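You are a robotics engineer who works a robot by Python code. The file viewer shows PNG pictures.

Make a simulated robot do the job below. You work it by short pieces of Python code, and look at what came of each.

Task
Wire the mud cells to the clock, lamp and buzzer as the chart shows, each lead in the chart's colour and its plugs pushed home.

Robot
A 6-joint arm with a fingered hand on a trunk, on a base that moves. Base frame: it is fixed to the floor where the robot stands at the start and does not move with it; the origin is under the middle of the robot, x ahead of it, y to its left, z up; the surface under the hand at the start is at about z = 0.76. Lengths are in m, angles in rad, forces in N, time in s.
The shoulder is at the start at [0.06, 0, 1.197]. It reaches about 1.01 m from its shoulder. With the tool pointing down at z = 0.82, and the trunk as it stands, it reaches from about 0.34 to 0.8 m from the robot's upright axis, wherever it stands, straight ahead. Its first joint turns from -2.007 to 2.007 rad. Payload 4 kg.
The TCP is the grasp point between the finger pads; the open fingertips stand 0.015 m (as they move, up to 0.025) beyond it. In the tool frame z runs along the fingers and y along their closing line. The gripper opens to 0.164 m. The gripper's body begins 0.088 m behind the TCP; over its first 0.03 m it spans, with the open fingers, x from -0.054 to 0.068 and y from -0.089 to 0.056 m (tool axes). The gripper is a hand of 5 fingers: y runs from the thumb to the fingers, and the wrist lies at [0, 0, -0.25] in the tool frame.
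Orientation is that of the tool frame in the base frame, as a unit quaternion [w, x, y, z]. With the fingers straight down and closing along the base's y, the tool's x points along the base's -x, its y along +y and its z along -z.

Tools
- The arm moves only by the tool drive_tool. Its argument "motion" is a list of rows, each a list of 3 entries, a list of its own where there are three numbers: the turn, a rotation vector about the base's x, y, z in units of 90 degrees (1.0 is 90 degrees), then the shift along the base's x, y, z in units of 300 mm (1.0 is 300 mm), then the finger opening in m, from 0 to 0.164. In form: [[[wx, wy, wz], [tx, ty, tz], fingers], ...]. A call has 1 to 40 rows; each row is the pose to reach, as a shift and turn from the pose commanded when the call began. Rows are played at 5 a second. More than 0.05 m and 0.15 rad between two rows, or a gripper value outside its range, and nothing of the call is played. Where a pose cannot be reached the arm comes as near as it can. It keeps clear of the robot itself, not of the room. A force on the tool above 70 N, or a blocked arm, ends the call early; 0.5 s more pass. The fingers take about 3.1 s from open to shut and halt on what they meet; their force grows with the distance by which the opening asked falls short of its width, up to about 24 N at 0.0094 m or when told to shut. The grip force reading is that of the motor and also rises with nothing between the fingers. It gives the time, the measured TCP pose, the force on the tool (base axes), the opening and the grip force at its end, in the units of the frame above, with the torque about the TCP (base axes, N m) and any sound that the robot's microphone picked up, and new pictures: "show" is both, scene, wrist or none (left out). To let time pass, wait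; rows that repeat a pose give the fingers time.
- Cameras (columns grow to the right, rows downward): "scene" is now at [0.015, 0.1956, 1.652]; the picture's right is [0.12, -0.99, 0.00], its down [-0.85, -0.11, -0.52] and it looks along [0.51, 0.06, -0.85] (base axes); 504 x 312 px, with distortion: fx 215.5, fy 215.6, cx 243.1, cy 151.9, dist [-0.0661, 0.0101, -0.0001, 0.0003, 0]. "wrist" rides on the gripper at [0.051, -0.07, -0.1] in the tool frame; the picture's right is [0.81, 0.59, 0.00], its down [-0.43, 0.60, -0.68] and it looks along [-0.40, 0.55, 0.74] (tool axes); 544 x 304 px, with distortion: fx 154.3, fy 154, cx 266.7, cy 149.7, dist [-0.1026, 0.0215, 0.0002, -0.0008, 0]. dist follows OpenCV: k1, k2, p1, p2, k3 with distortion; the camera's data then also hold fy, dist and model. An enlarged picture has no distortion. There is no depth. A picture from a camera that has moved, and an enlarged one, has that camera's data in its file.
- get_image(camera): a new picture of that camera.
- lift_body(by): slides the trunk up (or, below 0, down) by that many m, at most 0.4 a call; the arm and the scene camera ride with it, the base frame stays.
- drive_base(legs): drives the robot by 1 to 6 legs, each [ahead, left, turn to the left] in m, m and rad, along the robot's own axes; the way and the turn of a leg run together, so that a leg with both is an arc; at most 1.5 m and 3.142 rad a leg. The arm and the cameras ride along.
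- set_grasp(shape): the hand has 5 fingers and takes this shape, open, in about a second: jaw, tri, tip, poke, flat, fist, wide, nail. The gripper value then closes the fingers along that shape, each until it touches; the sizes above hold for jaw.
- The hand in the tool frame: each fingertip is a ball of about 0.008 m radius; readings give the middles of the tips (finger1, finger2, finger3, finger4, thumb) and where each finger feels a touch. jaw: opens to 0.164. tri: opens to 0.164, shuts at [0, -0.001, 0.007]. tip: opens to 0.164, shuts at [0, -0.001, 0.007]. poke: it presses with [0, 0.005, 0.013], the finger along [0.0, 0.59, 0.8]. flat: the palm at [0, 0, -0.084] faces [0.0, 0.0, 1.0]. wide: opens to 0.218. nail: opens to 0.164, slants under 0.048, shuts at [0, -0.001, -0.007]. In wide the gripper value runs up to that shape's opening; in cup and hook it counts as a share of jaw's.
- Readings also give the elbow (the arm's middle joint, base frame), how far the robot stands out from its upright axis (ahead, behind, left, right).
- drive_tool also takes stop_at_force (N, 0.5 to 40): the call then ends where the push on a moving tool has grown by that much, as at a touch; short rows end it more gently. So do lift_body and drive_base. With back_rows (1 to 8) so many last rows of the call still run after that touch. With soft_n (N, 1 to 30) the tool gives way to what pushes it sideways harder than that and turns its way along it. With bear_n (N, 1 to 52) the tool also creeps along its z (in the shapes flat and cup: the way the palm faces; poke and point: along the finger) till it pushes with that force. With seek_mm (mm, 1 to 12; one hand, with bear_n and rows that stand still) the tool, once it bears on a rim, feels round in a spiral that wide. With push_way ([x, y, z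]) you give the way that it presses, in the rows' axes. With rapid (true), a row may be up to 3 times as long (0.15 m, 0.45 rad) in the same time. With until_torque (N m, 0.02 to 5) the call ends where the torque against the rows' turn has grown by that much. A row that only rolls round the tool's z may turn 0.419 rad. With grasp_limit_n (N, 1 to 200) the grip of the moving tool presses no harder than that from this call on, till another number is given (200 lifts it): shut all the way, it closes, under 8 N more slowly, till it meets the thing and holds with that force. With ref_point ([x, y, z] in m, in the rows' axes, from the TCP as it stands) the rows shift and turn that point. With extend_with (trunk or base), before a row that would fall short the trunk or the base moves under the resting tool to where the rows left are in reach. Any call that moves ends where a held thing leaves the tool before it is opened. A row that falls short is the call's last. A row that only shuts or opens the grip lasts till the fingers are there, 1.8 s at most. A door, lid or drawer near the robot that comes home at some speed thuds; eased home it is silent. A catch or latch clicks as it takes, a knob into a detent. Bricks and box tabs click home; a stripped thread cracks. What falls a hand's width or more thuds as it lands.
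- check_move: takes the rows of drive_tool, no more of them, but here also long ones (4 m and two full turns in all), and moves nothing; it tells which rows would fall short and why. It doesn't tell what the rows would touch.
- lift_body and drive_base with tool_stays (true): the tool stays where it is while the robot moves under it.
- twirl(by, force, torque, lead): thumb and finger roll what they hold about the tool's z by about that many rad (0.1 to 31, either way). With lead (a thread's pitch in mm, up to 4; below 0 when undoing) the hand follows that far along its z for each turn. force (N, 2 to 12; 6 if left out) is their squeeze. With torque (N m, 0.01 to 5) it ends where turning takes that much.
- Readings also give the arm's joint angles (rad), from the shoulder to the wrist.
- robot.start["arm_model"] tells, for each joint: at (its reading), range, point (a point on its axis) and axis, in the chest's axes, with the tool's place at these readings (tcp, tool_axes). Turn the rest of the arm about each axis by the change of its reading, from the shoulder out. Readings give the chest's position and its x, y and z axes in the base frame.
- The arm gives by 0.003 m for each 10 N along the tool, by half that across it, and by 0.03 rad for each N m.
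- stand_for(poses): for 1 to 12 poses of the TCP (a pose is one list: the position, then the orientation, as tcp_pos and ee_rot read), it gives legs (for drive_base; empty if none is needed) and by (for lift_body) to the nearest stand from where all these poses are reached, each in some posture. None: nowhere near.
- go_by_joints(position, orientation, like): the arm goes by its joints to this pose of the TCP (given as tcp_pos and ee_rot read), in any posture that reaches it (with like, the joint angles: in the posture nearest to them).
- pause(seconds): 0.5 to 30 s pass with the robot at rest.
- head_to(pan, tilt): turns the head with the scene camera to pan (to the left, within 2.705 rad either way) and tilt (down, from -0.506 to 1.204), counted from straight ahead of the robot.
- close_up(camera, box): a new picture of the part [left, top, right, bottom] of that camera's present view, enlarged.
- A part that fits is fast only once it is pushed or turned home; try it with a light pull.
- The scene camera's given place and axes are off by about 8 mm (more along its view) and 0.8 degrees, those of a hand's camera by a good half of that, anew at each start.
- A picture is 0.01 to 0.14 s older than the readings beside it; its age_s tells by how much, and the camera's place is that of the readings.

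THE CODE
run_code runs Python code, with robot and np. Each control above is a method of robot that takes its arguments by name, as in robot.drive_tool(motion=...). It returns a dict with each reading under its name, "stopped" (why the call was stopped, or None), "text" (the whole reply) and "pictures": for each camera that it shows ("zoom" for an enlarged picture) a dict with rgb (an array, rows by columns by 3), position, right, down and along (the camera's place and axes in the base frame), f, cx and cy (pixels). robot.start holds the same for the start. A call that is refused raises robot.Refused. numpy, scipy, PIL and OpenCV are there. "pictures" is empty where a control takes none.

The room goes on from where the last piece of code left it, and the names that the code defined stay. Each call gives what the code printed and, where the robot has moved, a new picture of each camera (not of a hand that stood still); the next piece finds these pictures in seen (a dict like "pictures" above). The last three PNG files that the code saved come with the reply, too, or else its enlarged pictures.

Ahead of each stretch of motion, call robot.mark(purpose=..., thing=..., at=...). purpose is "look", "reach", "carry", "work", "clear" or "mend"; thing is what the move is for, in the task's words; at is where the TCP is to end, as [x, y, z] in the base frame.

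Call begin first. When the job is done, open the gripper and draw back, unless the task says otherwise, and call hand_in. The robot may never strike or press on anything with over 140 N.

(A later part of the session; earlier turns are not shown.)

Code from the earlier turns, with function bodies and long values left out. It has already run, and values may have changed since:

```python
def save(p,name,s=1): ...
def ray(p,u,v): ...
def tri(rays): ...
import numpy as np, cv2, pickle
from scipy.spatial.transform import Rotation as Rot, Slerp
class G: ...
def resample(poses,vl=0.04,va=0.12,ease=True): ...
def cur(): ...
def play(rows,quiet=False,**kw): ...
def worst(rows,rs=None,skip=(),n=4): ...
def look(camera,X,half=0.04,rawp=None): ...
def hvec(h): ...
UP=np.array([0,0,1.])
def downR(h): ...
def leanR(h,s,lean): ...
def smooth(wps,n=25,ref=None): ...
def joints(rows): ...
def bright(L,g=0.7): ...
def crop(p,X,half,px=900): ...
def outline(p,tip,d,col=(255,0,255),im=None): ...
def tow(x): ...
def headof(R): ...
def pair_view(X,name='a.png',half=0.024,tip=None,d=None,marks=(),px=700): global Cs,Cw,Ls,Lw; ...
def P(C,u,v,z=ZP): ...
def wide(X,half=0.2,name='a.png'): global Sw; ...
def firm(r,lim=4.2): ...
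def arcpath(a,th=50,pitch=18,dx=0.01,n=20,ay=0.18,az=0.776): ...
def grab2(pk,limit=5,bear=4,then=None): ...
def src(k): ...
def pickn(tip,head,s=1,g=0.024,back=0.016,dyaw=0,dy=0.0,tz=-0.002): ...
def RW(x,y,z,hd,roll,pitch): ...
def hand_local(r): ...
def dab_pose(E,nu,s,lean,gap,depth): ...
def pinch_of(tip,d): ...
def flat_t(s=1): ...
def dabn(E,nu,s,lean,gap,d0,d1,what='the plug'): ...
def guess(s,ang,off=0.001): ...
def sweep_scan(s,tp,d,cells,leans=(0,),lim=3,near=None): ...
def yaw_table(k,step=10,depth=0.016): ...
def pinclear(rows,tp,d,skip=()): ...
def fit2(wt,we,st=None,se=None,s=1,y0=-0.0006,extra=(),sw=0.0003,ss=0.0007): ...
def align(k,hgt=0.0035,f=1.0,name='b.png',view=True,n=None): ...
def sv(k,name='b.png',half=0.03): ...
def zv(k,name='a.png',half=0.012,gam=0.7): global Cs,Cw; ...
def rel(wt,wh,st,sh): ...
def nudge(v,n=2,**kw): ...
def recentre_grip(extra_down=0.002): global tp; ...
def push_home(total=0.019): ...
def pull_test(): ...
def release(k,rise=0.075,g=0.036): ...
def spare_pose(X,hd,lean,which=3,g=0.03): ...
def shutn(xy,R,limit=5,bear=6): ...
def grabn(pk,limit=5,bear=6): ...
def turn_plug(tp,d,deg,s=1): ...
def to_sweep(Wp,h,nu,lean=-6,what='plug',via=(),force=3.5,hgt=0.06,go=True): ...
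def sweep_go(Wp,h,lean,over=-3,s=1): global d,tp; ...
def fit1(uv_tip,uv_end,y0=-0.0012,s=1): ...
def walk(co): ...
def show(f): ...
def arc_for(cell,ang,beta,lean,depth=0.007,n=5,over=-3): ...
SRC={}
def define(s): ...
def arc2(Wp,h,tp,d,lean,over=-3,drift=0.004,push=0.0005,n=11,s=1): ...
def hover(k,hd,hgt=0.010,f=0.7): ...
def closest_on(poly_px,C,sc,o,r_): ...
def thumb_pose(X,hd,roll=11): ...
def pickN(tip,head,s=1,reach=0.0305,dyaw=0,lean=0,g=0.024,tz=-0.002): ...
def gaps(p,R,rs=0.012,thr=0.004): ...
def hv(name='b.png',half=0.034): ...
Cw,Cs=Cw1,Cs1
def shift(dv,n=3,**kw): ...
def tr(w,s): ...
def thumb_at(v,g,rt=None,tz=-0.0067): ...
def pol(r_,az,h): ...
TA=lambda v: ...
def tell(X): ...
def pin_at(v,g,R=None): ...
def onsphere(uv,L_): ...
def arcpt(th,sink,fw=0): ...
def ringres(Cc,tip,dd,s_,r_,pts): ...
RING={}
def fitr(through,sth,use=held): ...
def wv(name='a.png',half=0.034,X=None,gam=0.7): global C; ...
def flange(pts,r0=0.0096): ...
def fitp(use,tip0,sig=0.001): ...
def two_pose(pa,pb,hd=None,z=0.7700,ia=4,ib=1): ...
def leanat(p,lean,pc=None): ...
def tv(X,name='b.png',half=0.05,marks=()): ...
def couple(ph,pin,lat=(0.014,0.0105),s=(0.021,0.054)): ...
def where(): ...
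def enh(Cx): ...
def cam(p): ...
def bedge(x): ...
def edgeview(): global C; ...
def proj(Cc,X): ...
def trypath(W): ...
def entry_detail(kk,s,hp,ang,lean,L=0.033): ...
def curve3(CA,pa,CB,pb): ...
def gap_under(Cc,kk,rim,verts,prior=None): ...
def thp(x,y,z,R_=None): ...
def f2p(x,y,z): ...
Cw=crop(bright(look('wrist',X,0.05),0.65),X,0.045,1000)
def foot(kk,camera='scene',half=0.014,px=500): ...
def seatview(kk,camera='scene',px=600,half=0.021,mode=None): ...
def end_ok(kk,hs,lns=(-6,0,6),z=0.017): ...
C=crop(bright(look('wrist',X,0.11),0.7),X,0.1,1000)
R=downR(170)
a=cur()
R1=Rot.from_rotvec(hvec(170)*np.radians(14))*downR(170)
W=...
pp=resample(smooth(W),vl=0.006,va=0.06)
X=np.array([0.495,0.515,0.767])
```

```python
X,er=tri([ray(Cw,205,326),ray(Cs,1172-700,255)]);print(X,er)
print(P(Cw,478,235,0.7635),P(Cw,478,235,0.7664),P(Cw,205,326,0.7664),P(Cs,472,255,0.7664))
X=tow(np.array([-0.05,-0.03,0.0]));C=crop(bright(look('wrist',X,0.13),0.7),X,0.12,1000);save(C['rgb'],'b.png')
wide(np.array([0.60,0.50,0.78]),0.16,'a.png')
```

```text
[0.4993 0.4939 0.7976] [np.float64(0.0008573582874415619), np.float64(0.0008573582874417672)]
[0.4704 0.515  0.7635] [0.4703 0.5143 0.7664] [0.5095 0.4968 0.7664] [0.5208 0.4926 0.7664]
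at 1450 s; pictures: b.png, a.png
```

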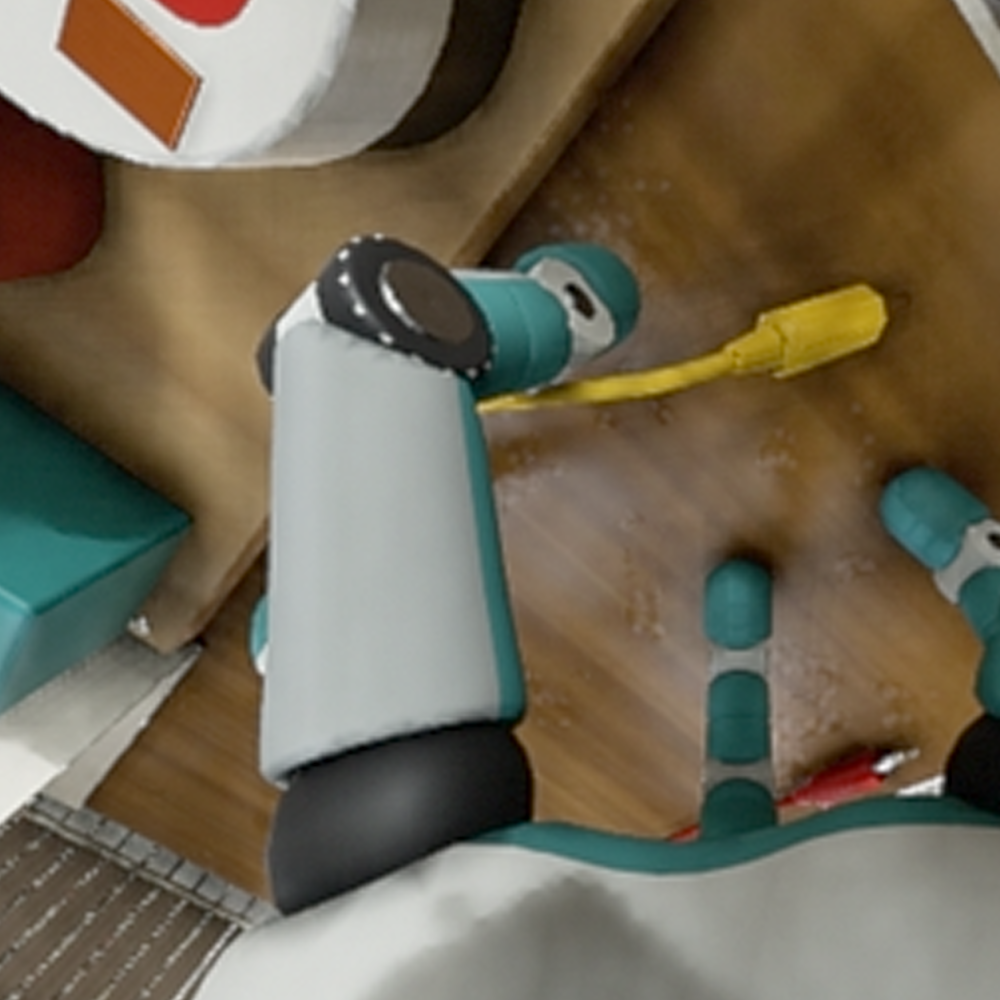

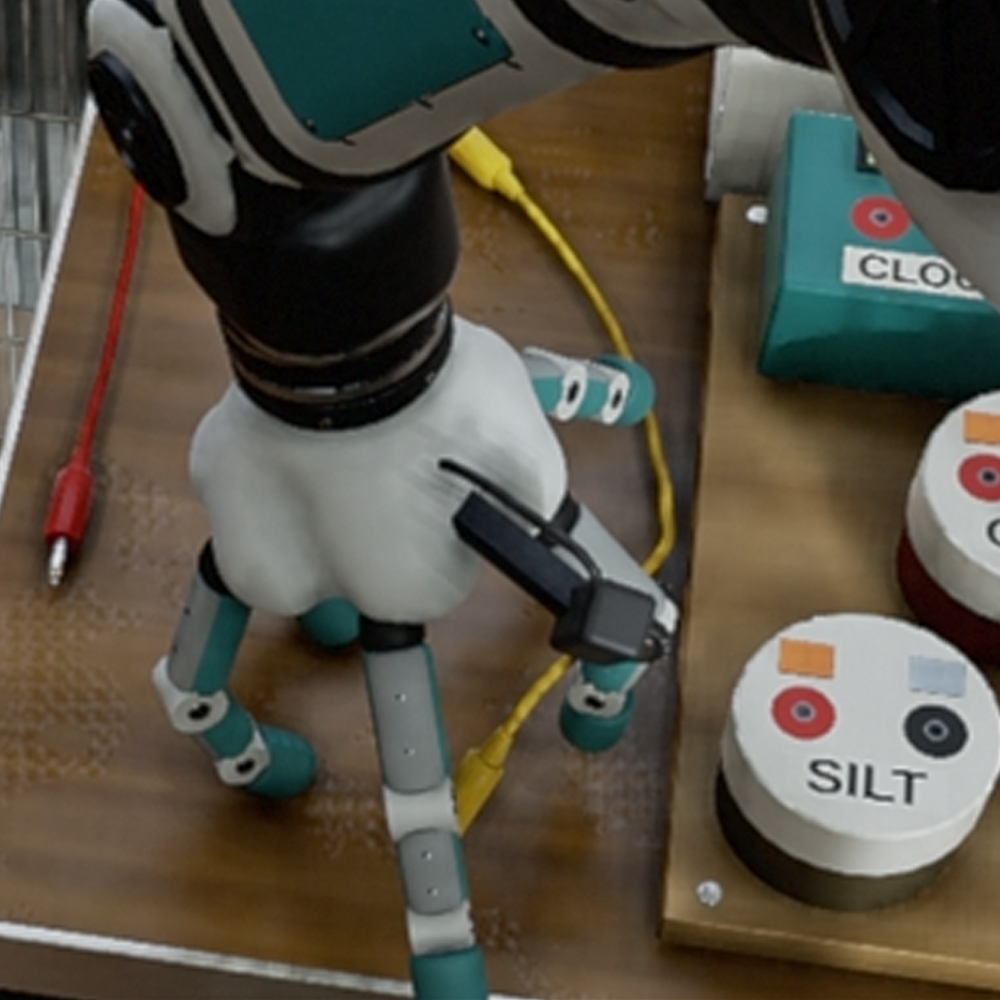

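```python
X=np.array([0.487,0.503,0.783])
pair_view(X,'a.png',half=0.035)
C=crop(bright(look('wrist',X,0.04),0.7),X,0.035,900);save(C['rgb'],'b.png')
```

```text
at 1450 s; pictures: a.png, b.png
```

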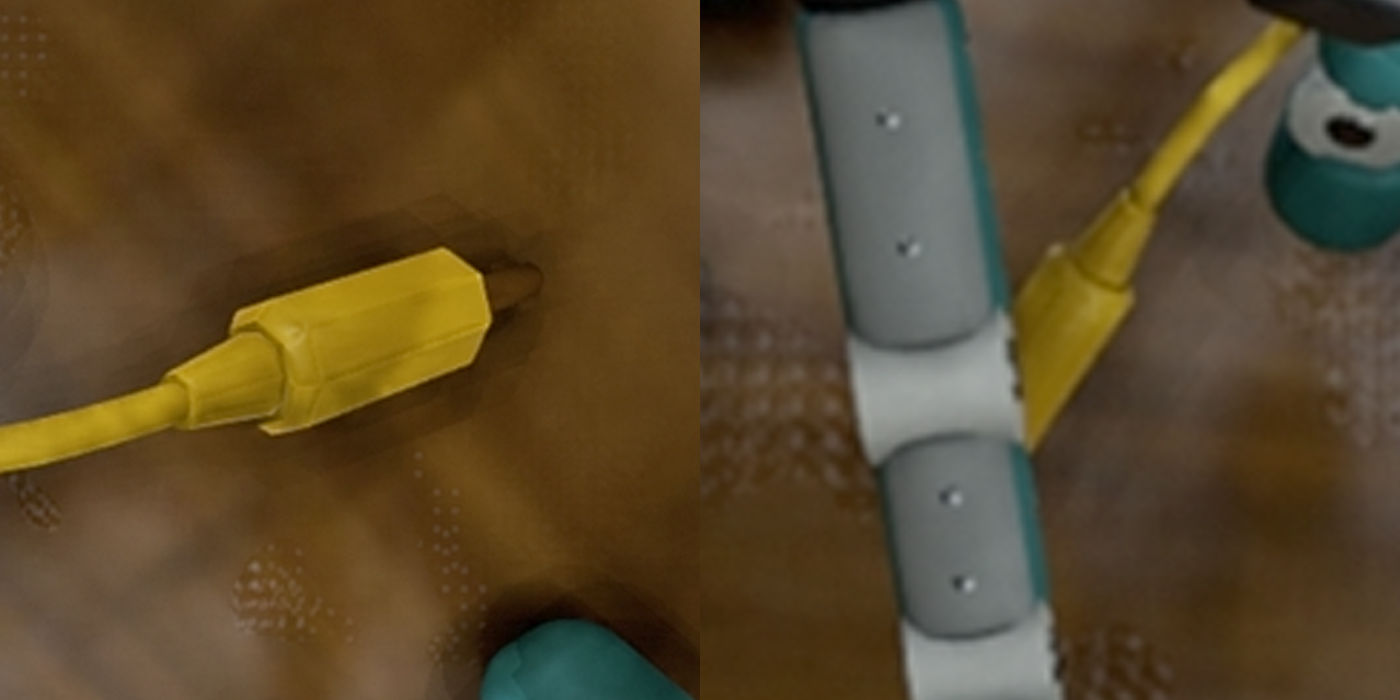

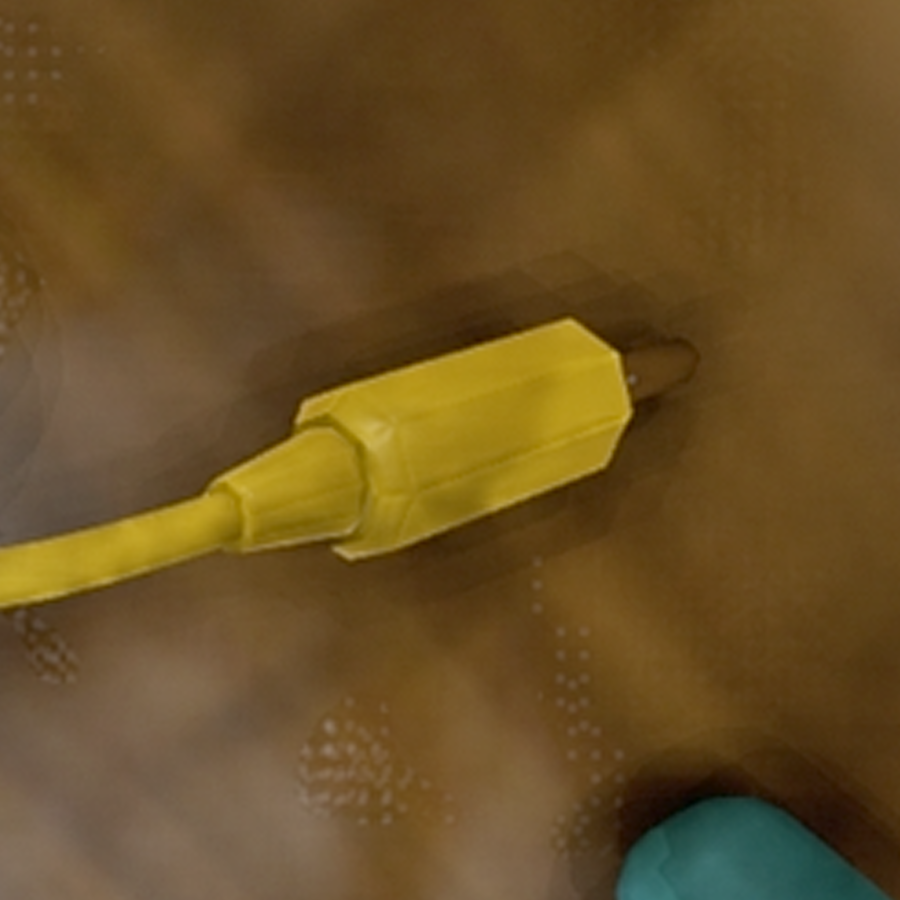

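```python
rg={'bot':[(571,320),(604,467)],'sh':[(302,404),(352,558)],'bb':[(325,424),(352,533)],'be':[(212,487),(236,551)]}
T0=P(C,697,355,0.7617)
def f(x):
    a=T0+x[:3]*1e-3;th,hd=np.radians(45+x[3]*2),148+x[4]*2
    dd=hvec(hd)*np.cos(th)-UP*np.sin(th);o=[]
    for nm,q in rg.items(): o+=list(np.array(ringres(C,a,dd,*RING[nm],q))/(5*C['f']/2000))
    oo,r_=ray(C,697,355);o+=list(np.cross(a-oo,r_)/0.0003);o.append((a[2]-0.7617)/0.0007)
    oo,r_=ray(C,225,520);o+=list(np.cross(a-dd*0.0555-oo,r_)/0.0003)
    return np.array(o),a,dd
x=np.zeros(5)
for it in range(25):
    r0=f(x)[0];J_=np.array([(f(x+0.3*np.eye(5)[i])[0]-f(x-0.3*np.eye(5)[i])[0])/0.6 for i in range(5)]).T
    x=x-np.linalg.solve(J_.T@J_+0.02*np.eye(5),J_.T@r0)
r0,Tw,Dw=f(x);print(Tw,Dw,45+2*x[3],148+2*x[4],r0.round(1),Tw-Dw*0.0555)
save(np.hstack([outline(C,Tw,Dw)[:700,100:800],outline(Cs,Tw,Dw)]),'b.png')
```

```text
[0.4703 0.5151 0.7615] [-0.4795  0.4124 -0.7746] 50.768882148792386 139.29922027954072 [-0.4 -0.4  0.5 -0.1  0.2 -0.6 -1.  -0.5  0.3  0.1  0.  -0.3  0.7  0.8  0.3] [0.4969 0.4922 0.8045]
at 1450 s; pictures: b.png
```

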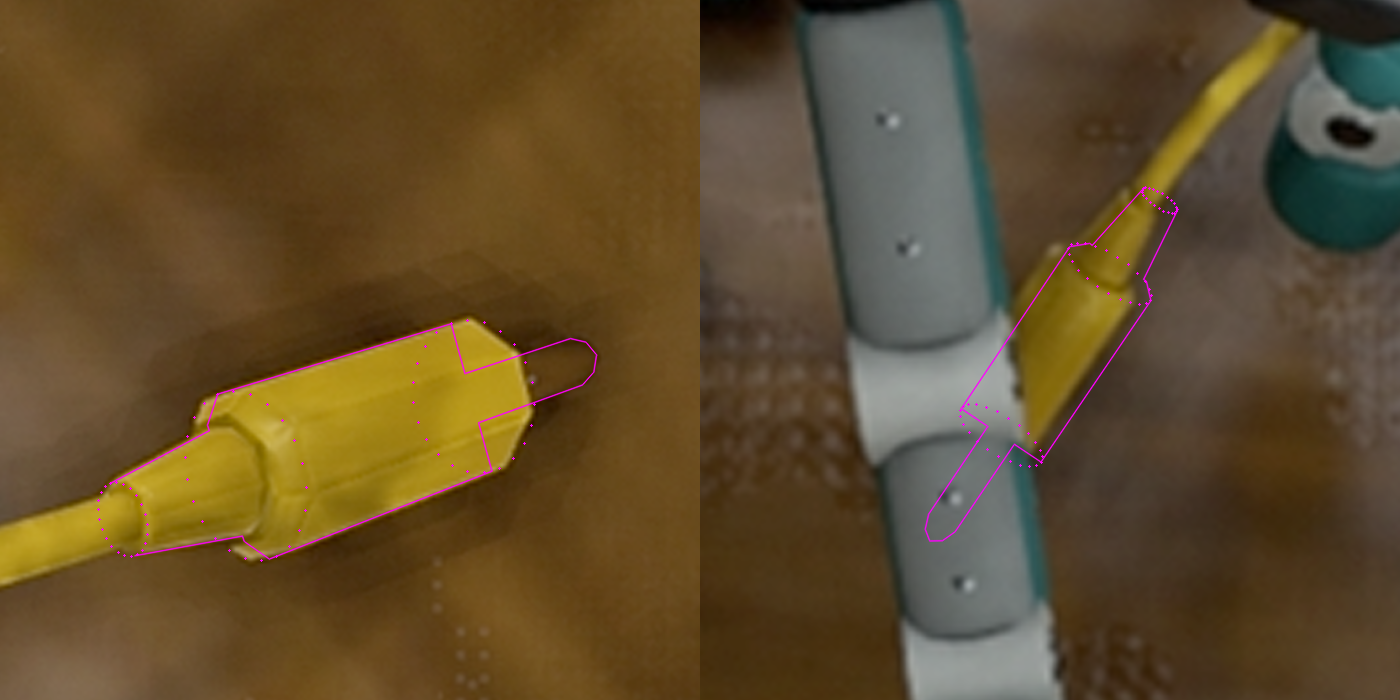

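```python
pc=np.array([0,-0.001,-0.0076]);cw=Tw-Dw*0.032
for hd in (140,144,148,152):
    for ln in (6,10,14):
        R=leanR(hd,1,ln);p=cw-R.apply(pc)
        G.spare='out';a_=gaps(p,R,rs=0.025,thr=0.012);G.spare='in';b_=gaps(p,R,rs=0.012,thr=0.012)
        print(hd,ln,a_,'|',b_)
G.spare='now'
```

```text
140 6 SILT/spare3 -3.2 | table/spare0 0.2,SILT/spare3 -1.8,board/spare3 4.3
140 10 SILT/spare3 -3.7 | table/spare0 -3.6,SILT/spare3 -2.0,board/spare3 11.0
140 14 table/spare0 9.7,SILT/spare3 -3.1 | table/spare0 -6.6,SILT/spare3 -2.2
144 6 SILT/spare3 3.7 | table/spare0 2.1,SILT/spare3 4.6,board/spare3 4.3
144 10 SILT/spare3 3.1 | table/spare0 -1.2,SILT/spare3 4.4,board/spare3 11.0
144 14 SILT/spare3 3.5 | table/spare0 -4.4,SILT/spare3 4.1
148 6 SILT/spare3 10.3 | table/spare0 3.7,SILT/spare3 10.9,board/spare3 4.3
148 10 SILT/spare3 9.9 | table/spare0 0.6,SILT/spare3 10.6,board/spare3 11.0
148 14 SILT/spare3 10.3 | table/spare0 -2.6,SILT/spare3 10.1
152 6  | table/spare0 5.0,board/spare3 4.3
152 10  | table/spare0 2.1,board/spare3 11.0
152 14  | table/spare0 -1.2
at 1450 s; pictures: none, as the robot has not moved
```

```python
R=leanR(147,1,7);p=cw-R.apply(pc);a=cur()
sl=Slerp([0,1],Rot.concatenate([a[1],R]));n=7;pp=[]
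for u in np.linspace(0,1,n+1)[1:]:
    pp.append((a[0]+(p-a[0])*u+UP*0.010*np.sin(np.pi*u**0.7),sl(u),float(np.interp(u,[0,0.3,1],[0.08,0.066,0.036]))))
G.spare='out';print(worst(pp,rs=0.035),joints(pp)['err']);G.spare='now'
robot.mark(purpose='reach',thing='yellow plug, leaning on the table',at=[float(v) for v in p])
r=play(pp+[pp[-1]],stop_at_force=4)
X=cw;pair_view(X,'a.png',half=0.04)
C=crop(bright(look('wrist',X,0.045),0.7),X,0.04,900);save(np.hstack([C['rgb'],outline(C,Tw,Dw)]),'b.png')
```

```text
[(8.5, 'SILT', 'spare3', 6), (15.1, 'table', 'tip1', 6), (17.5, 'board', 'fin4', 6), (36.2, 'CLAY', 'spare3', 6)] 0.0
1452.2  tcp [0.4888, 0.5033, 0.7791] F [0.7, -0.7, -0.3] gap 0.0363 0.0 touch None  j [-0.42, 0.42, 2.17, -0.21, 0.5, -0.39]
    off target mm [1.8 1.1 0.4] deg [0.04 0.06 0.31]
at 1452 s; pictures: scene, wrist, a.png, b.png
```

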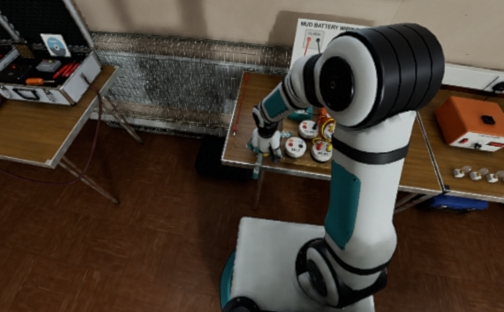

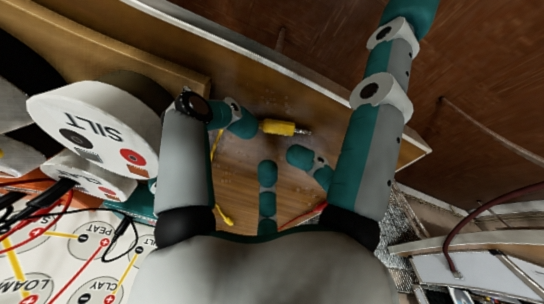

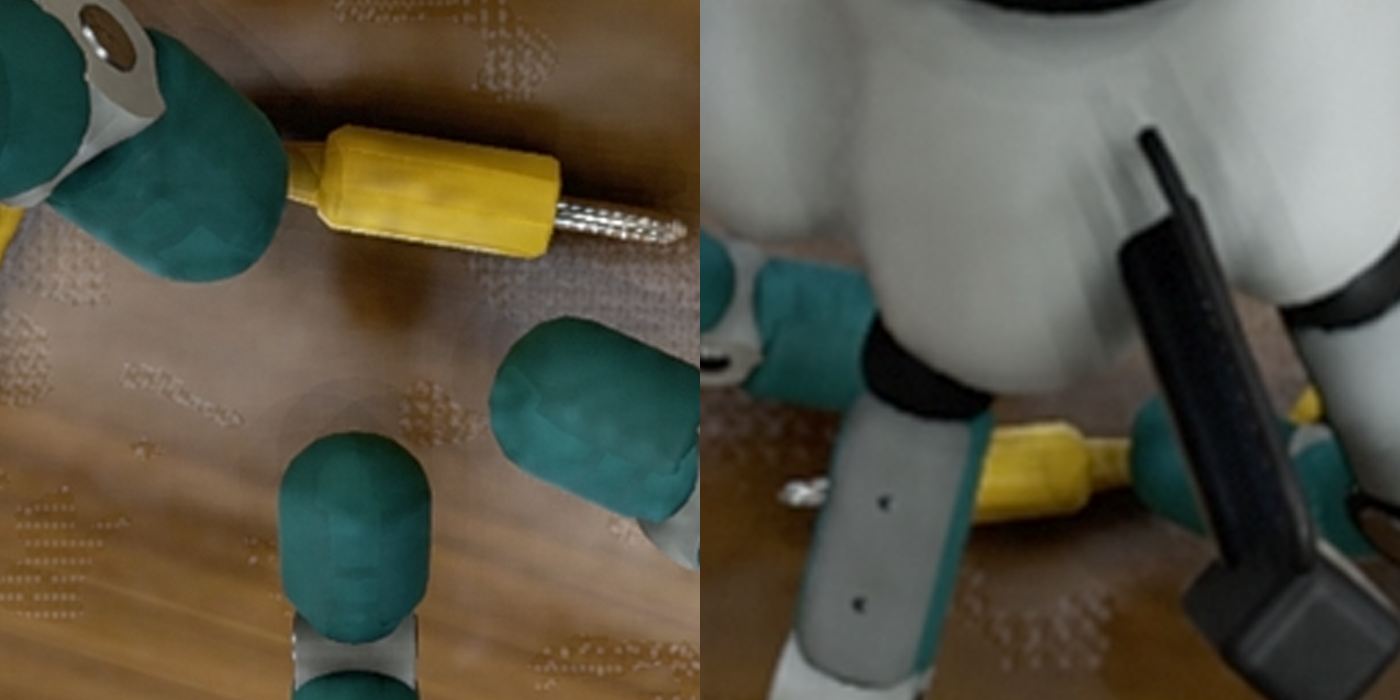

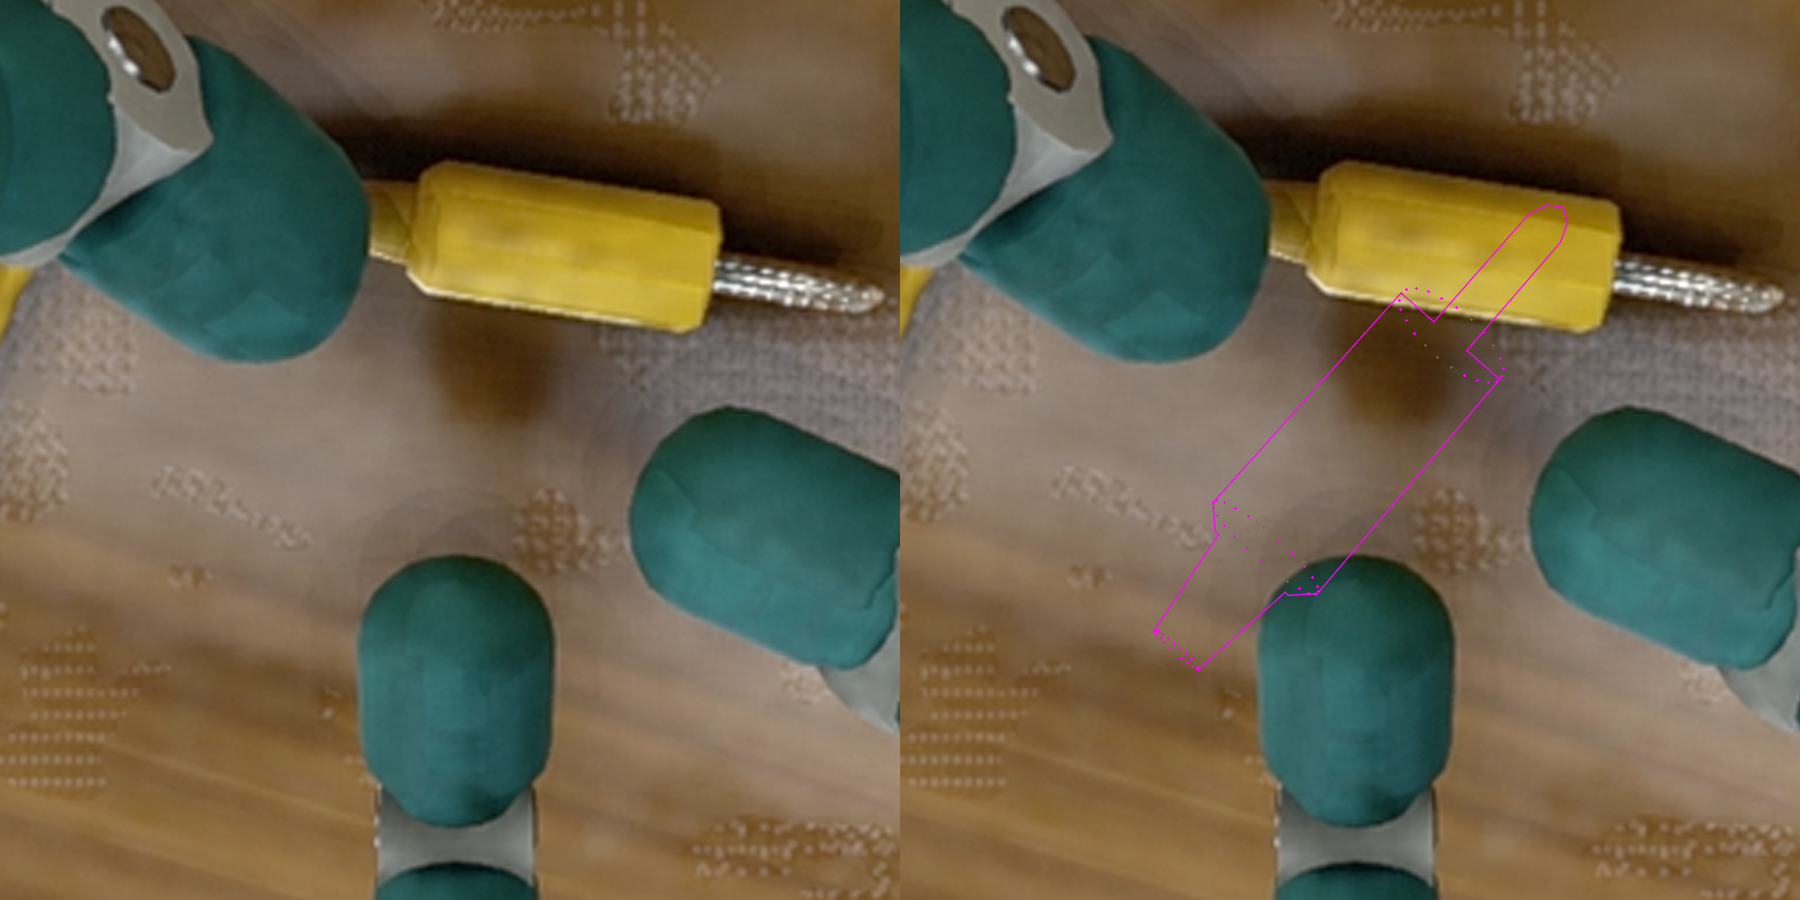

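```python
t_=P(C,884,298,0.7664);sh_=P(C,425,228,0.7664);print(t_,sh_,np.linalg.norm(t_-sh_),np.degrees(np.arctan2(*(t_-sh_)[1::-1])))
ts=P(Cs,780-700,493,0.7664);print(ts)
Th=float(np.degrees(np.arctan2(*(t_-sh_)[1::-1])));Tt=t_
print(SRC['pickp'] if False else '');
for dy in (-25,-20,-15,-10,0,10,20,30,45):
    pk=pickN(Tt,Th,s=1,reach=0.031,dyaw=dy,g=0.026,tz=G.tz)
    G.spare='out';a_=gaps(pk[0],pk[1],rs=0.021,thr=0.008);G.spare='in';b_=gaps(pk[0],pk[1],rs=0.013,thr=0.008)
    f_=lambda s: ','.join(x for x in s.split(',') if not x.startswith('table'))
    print(dy,round(headof(pk[1])),f_(a_),'|',f_(b_))
G.spare='now'
wide(np.array([0.56,0.50,0.78]),0.16,'a.png')
```

```text
[0.4678 0.5369 0.7664] [0.4787 0.4946 0.7664] 0.043735761427365544 104.44617065599941
[0.469  0.5379 0.7664]

-25 79  | 
-20 84  | board/spare3 2.8
-15 89 board/spare3 0.8 | board/spare3 -4.3
-10 94 SILT/spare3 2.3,board/spare3 -8.1 | SILT/spare3 2.9,board/spare3 -11.8
0 104 SILT/spare3 -16.4,board/spare3 -11.3 | SILT/spare3 -14.1,board/spare3 -23.3
10 114 SILT/spare3 -36.6,board/spare3 -11.3 | SILT/spare3 -28.0,board/spare3 -23.3
20 124 SILT/spare3 -38.8,board/spare3 -11.3 | SILT/spare3 -28.9,board/spare3 -23.3
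30 134 SILT/spare3 -18.5,board/spare3 -11.3 | SILT/spare3 -15.6,board/spare3 -23.3
45 149 board/spare3 -11.3 | board/spare3 -15.5
at 1452 s; pictures: a.png
```

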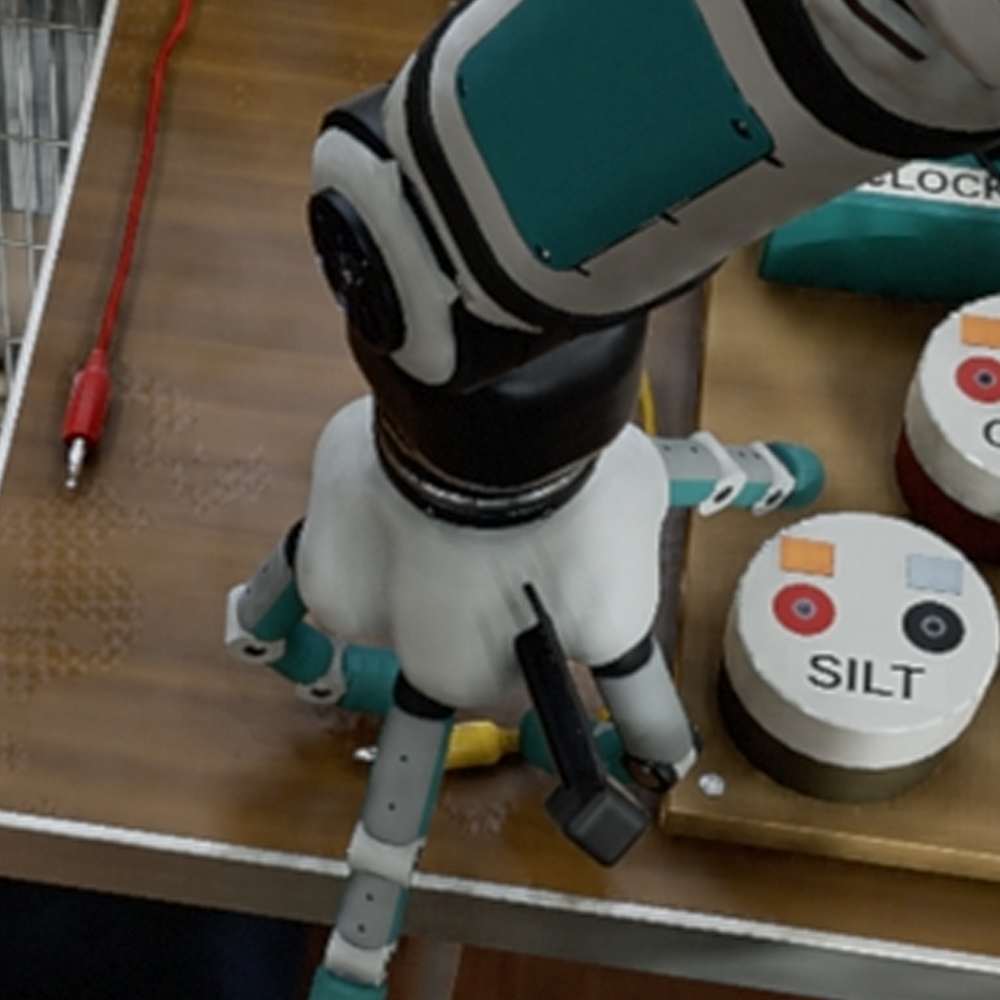

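```python
approach(Tt,Th,[((0.487,0.506,0.812),146),((0.482,0.510,0.848),128),((0.477,0.509,0.852),100)],'yellow lead, near plug',s=1,reach=0.031,g=0.03,dyaw=-19,va=0.13)
```

```text
13 0.0 [0.03, 0.06, 0.04, 0.11, 0.1, 0.13] (np.float64(0.55), np.float64(0.74)) (np.float64(-0.56), np.float64(0.46)) [(9.8, 'SILT', 'spare3', 0), (13.8, 'board', 'spare3', 12), (16.0, 'table', 'tip1', 12), (36.4, 'CLAY', 'spare3', 0)] | at the pick: t/spare0 2.2,t/fin1 5.2,t/tip1 0.0,t/fin2 5.2,t/tip2 0.0,t/spare3 2.2,t/fin4 5.2,t/tip4 0.0
1455.2  tcp [0.4781, 0.5069, 0.7751] F [0.2, -1.2, -0.4] gap 0.0303 0.0 touch None  j [-0.38, 0.44, 2.14, 0.0, 0.56, 0.46]
    off target mm [ 1.4  0.1 -2.1] deg [0.   0.   0.26]
at 1455 s; pictures: scene, wrist, b.png
```

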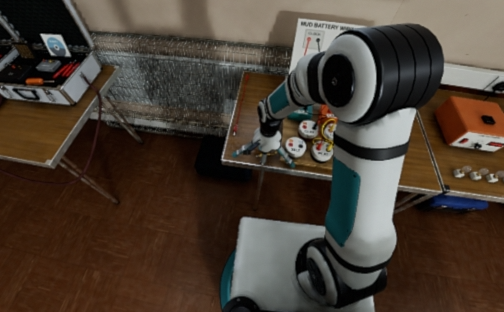

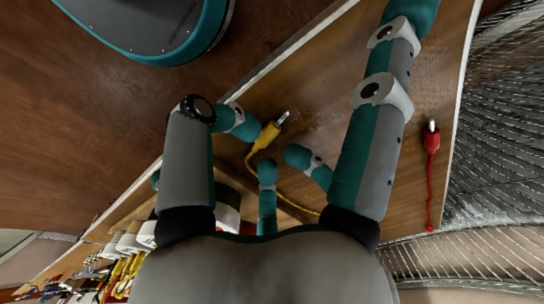

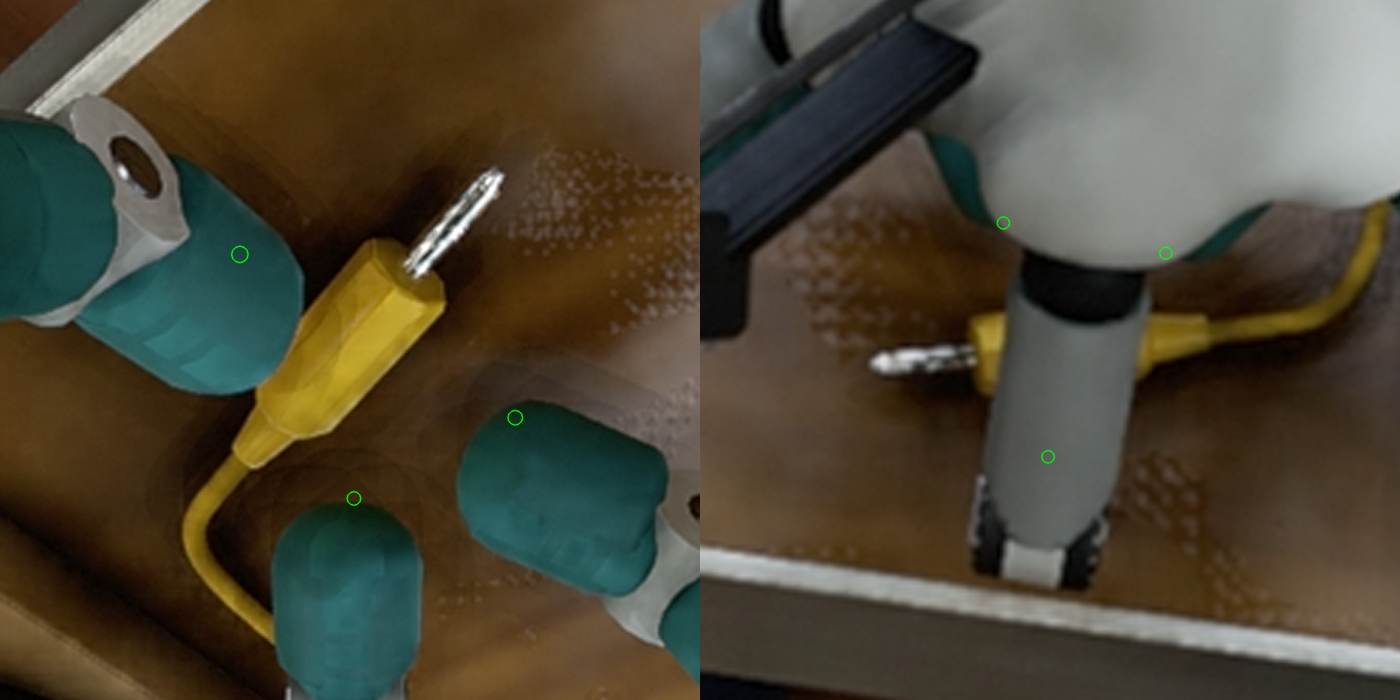

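```python
take((499,173),(247,460),reach=0.0315,dyaw=-18); wv('a.png')
```

```text
{'wt': [0.4669, 0.5387, 0.7664], 'we': [0.4805, 0.4859, 0.7664]}
tip [0.4668 0.5391 0.7664] head 104.4 length 0.0545
   shift [ -2.2   1.6 -13.9] turn 0.7
   pressed [0.7684 0.7675 0.7683] [0.18, 0.13, 0.34] [None, [0.0143, 0.0177, -0.0001], [-0.0137, 0.0185, 0.0001], None, [0.0, -0.0233, -0.0005]]
   pressed [0.7684 0.7672 0.7678] None [None, [0.0141, 0.0185, 0.0003], [-0.0131, 0.0177, -0.0005], None, [0.0, -0.0226, 0.0008]]
   shut 1458.8 gap 0.0123 0.9 z [0.7693 0.7671 0.7667 0.7685 0.7672] [None, [0.0079, 0.0087, -0.0019], [-0.0081, 0.0096, -0.0024], None, [-0.0002, -0.0107, -0.0035]] [0.44, 0.42, 4.72]
   eased 1460.1 gap 0.0116 force 5.3 [[0.0064, 0.0049, -0.0079], [-0.0071, 0.0059, -0.0081], [0.0005, -0.0082, -0.0076]] GOOD
at 1460 s; pictures: scene, wrist, a.png
```

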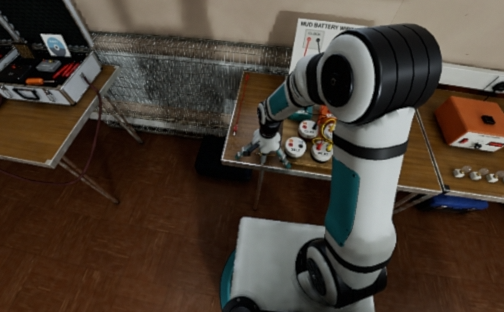

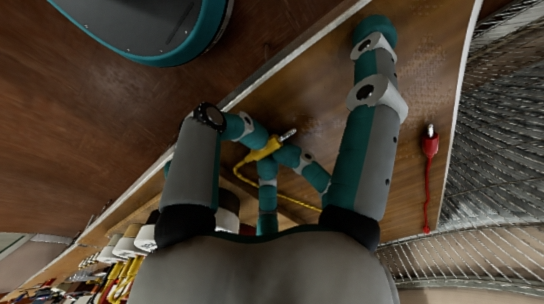

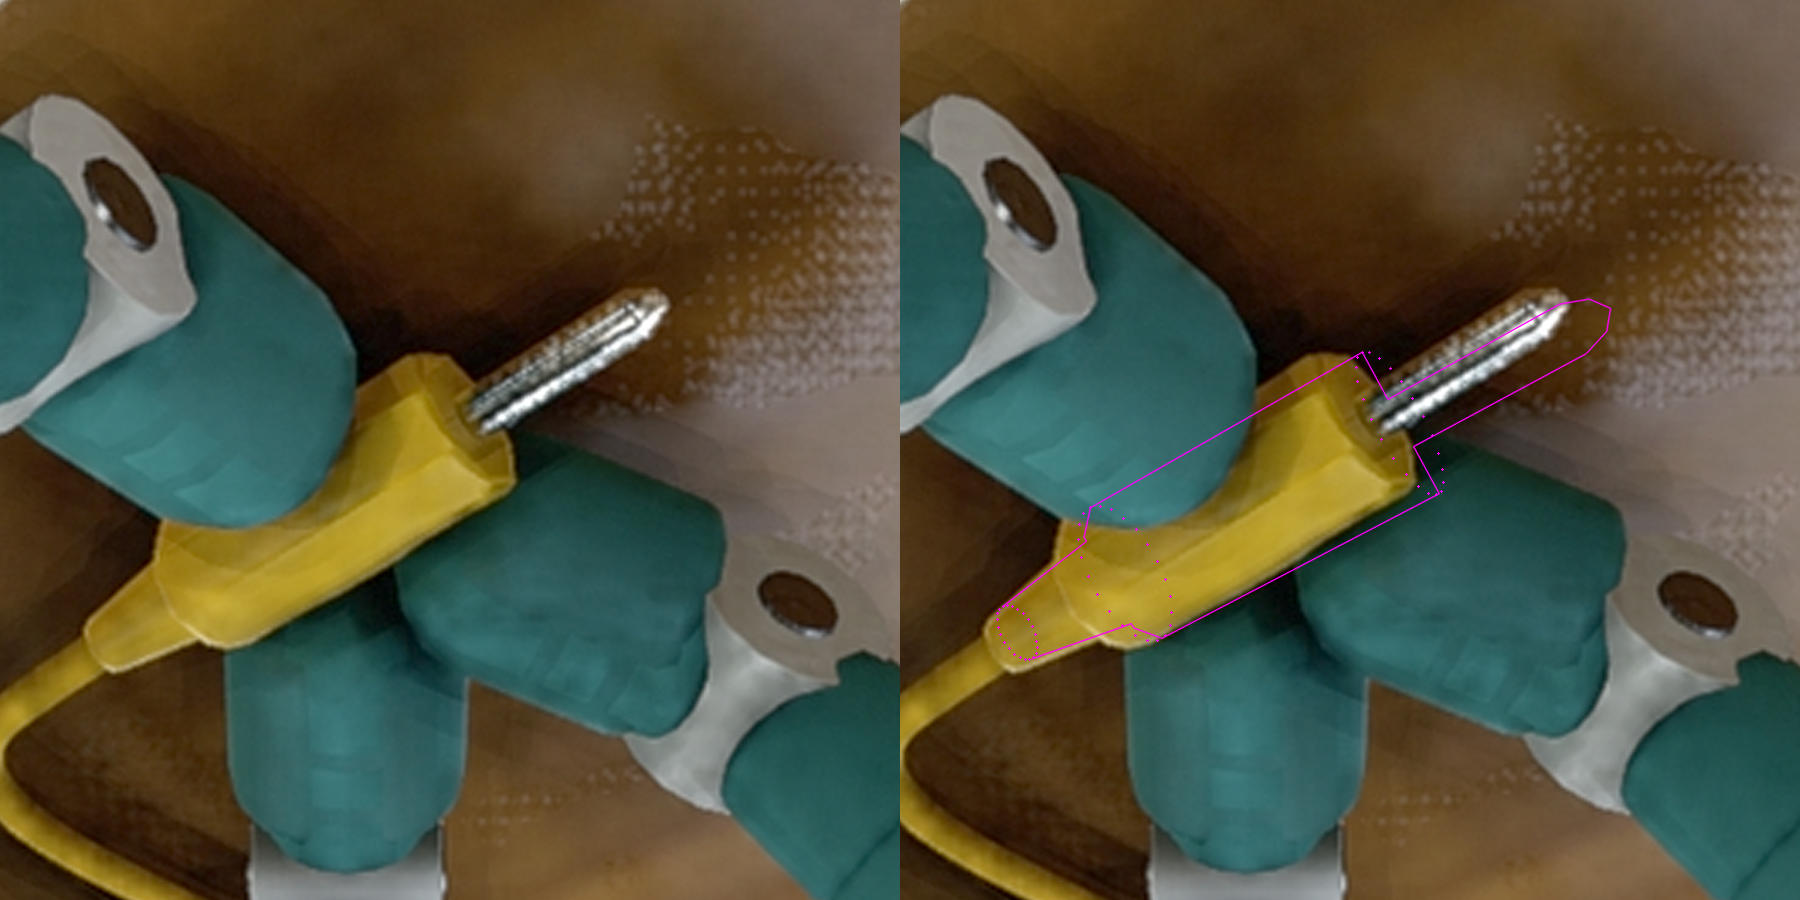

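```python
tp,d=fitR({'bot':[(410,354),(514,480)],'sh':[(160,522),(240,646)],'be':[(84,628),(115,671)]},pts=[(0,(664,297))])
save(outline(C,tow(tp),G.R.apply(d)),'b.png')
G.spare='in'
for nu in (60,70,80,90,100,110,120):
    for ln,dH in ((20,11),(16,8),(20,5)):
        DP=dab3('SILT',nu,ln,ang=47,A=0.0205,dH=dH);print(nu,ln,dH,gaps(*DP[-1][:2],thr=0.006))
G.spare='now'
```

```text
tip [ 0.0302 -0.0026 -0.0029] down 1.4 side -2.4 pinch [-0.0002 -0.0014 -0.0037] reach 0.0304 offs 4.5 rms 0.92 tips [np.float64(0.0134), np.float64(0.0127), np.float64(0.0128)]
60 20 11 table/spare0 -9.3,SILT/fin2 -0.2,SILT/tip2 -1.3,SILT/spare3 2.1,SILT/tip4 2.3
60 16 8 table/spare0 -2.2,SILT/fin2 -1.0,SILT/tip2 -1.3,SILT/spare3 -1.1,SILT/tip4 4.0
60 20 5 table/spare0 -9.3,SILT/fin2 -2.4,SILT/tip2 -2.7,SILT/spare3 3.0,SILT/tip4 3.4
70 20 11 table/spare0 -9.3,SILT/fin2 -0.2,SILT/tip2 -1.3,SILT/spare3 2.1,SILT/tip4 2.3
70 16 8 table/spare0 -2.2,SILT/fin2 -1.0,SILT/tip2 -1.3,SILT/spare3 -1.1,SILT/tip4 4.0
70 20 5 table/spare0 -9.3,SILT/fin2 -2.4,SILT/tip2 -2.7,SILT/spare3 3.0,SILT/tip4 3.4
80 20 11 table/spare0 -9.3,SILT/fin2 -0.2,SILT/tip2 -1.3,SILT/spare3 2.1,SILT/tip4 2.3
80 16 8 table/spare0 -2.2,SILT/fin2 -1.0,SILT/tip2 -1.3,SILT/spare3 -1.1,SILT/tip4 4.0
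80 20 5 table/spare0 -9.3,SILT/fin2 -2.4,SILT/tip2 -2.7,SILT/spare3 3.0,SILT/tip4 3.4
90 20 11 table/spare0 -9.3,SILT/fin2 -0.2,SILT/tip2 -1.3,SILT/spare3 2.1,SILT/tip4 2.3
90 16 8 table/spare0 -2.2,SILT/fin2 -1.0,SILT/tip2 -1.3,SILT/spare3 -1.1,SILT/tip4 4.0
90 20 5 table/spare0 -9.3,SILT/fin2 -2.4,SILT/tip2 -2.7,SILT/spare3 3.0,SILT/tip4 3.4
100 20 11 table/spare0 -9.3,SILT/fin2 -0.2,SILT/tip2 -1.3,SILT/spare3 2.1,SILT/tip4 2.3
100 16 8 table/spare0 -2.2,SILT/fin2 -1.0,SILT/tip2 -1.3,SILT/spare3 -1.1,SILT/tip4 4.0
100 20 5 table/spare0 -9.3,SILT/fin2 -2.4,SILT/tip2 -2.7,SILT/spare3 3.0,SILT/tip4 3.4
110 20 11 table/spare0 -9.3,SILT/fin2 -0.2,SILT/tip2 -1.3,SILT/spare3 2.1,SILT/tip4 2.3
110 16 8 table/spare0 -2.2,SILT/fin2 -1.0,SILT/tip2 -1.3,SILT/spare3 -1.1,SILT/tip4 4.0,PEAT/spare3 5.5
110 20 5 table/spare0 -9.3,SILT/fin2 -2.4,SILT/tip2 -2.7,SILT/spare3 3.0,SILT/tip4 3.4,PEAT/spare3 5.9
120 20 11 table/spare0 -2.5,SILT/fin2 -0.2,SILT/tip2 -1.3,SILT/spare3 2.1,SILT/tip4 2.3
120 16 8 table/spare0 -0.2,SILT/fin2 -1.0,SILT/tip2 -1.3,SILT/spare3 -1.1,SILT/tip4 4.0
120 20 5 table/spare0 -9.3,SILT/fin2 -2.4,SILT/tip2 -2.7,SILT/spare3 3.0,SILT/tip4 3.4,PEAT/spare3 6.0
at 1460 s; pictures: b.png
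```

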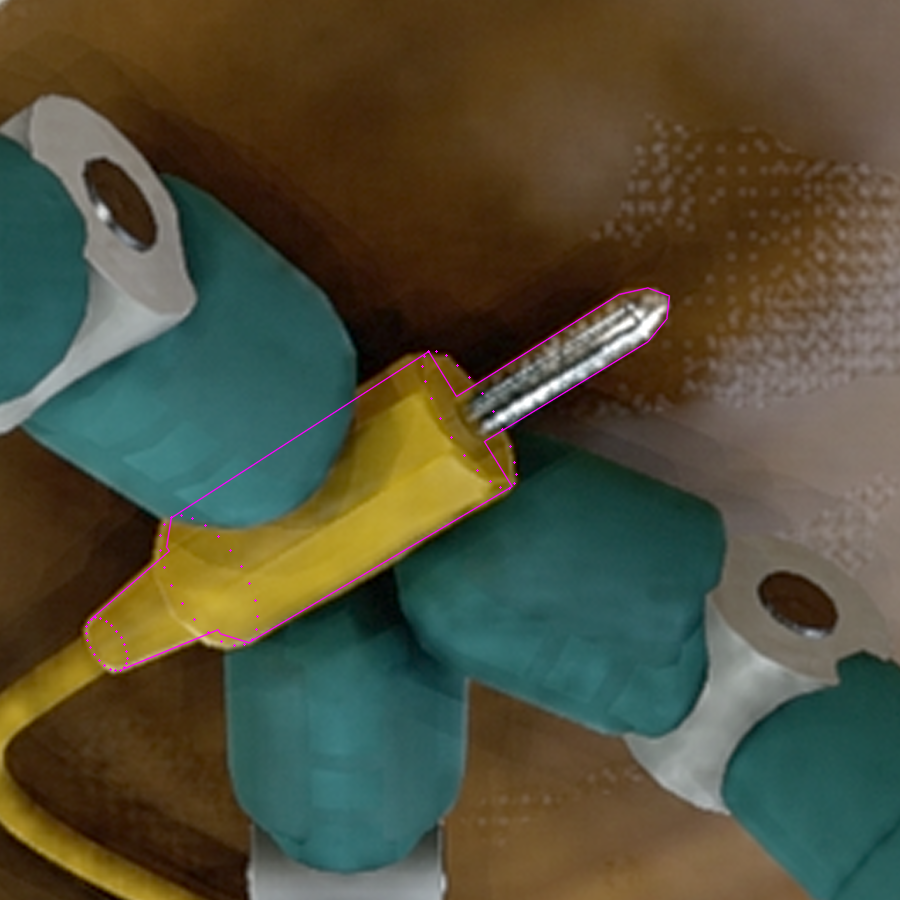

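```python
print(G.tips)
G.spare='now'
for nu in (80,):
    for ln,dH in ((19,11),(18,11),(17,11),(16,11),(17,14)):
        DP=dab3('SILT',nu,ln,ang=47,A=0.0205,dH=dH);print(nu,ln,dH,gaps(*DP[-1][:2],thr=0.008),DP[-1][0].round(4))
for nu in (125,130,135):
    DP=dab3('SILT',nu,20,ang=47,A=0.0205,dH=11);print(nu,gaps(*DP[-1][:2],thr=0.008))
```

```text
[[ 0.0978 -0.0302  0.0009]
 [ 0.0075  0.0109 -0.008 ]
 [-0.0076  0.0109 -0.0083]
 [-0.0981 -0.0334 -0.0006]
 [ 0.     -0.0134 -0.0081]]
80 19 11 table/spare0 -4.1,SILT/fin2 -0.1,SILT/tip2 -1.1,SILT/spare3 1.8,SILT/tip4 2.6 [0.5086 0.44   0.7946]
80 18 11 table/spare0 -2.3,SILT/fin2 -0.0,SILT/tip2 -1.0,SILT/spare3 1.1,SILT/tip4 2.9 [0.5086 0.4404 0.7948]
80 17 11 table/spare0 -0.5,SILT/fin2 0.0,SILT/tip2 -0.8,SILT/spare3 0.6,SILT/tip4 3.2 [0.5086 0.4409 0.795 ]
80 16 11 table/spare0 1.3,SILT/fin2 0.1,SILT/tip2 -0.6,SILT/spare3 0.3,SILT/tip4 3.5 [0.5086 0.4413 0.7952]
80 17 14 table/spare0 -0.5,SILT/fin2 1.1,SILT/tip2 -0.1,SILT/spare3 0.1,SILT/fin4 7.7,SILT/tip4 2.6 [0.508  0.4409 0.795 ]
125 table/spare0 5.5,SILT/fin2 -0.2,SILT/tip2 -1.3,SILT/spare3 2.5,SILT/tip4 2.3
130 SILT/fin2 -0.2,SILT/tip2 -1.3,SILT/spare3 2.5,SILT/tip4 2.3
135 SILT/fin2 -0.2,SILT/tip2 -1.3,SILT/spare3 2.5,SILT/tip4 2.3
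at 1460 s; pictures: none, as the robot has not moved
```

```python
to_rim('SILT',80,[((0.482,0.503,0.825),87,5),((0.497,0.478,0.855),90,13)],'yellow plug',lean=16.5,dH=11,A=0.0215,ang=47)
```

```text
8 0.0 [0.02, 0.04, 0.04, 0.09, 0.09, 0.06] (np.float64(0.57), np.float64(0.87)) (np.float64(0.45), np.float64(0.66)) [(8.4, 'SILT', 'tip2', 6), (21.7, 'table', 'spare0', 6), (22.8, 'board', 'spare3', 0), (31.6, 'PEAT', 'spare3', 6)] (22.6, 'SILT', 6) | dab: table/spare0 -0.5,SILT/fin2 0.4,SILT/tip2 -0.3,SILT/spare3 -0.2,SILT/tip4 3.8
1462.1  tcp [0.5098, 0.4497, 0.8158] F [0.0, 0.8, 0.0] gap 0.0116 4.3 touch [None, [0.0063, 0.0051, -0.0082], [-0.0071, 0.0058, -0.0079], None, [0.0004, -0.0079, -0.0084]]  j [-0.38, 0.43, 2.04, -0.37, 0.81, 0.63]
    off target mm [ 1.3  0.1 -0.7] deg [0.32 0.09 0.13]
at 1462 s; pictures: scene, wrist, b.png
```

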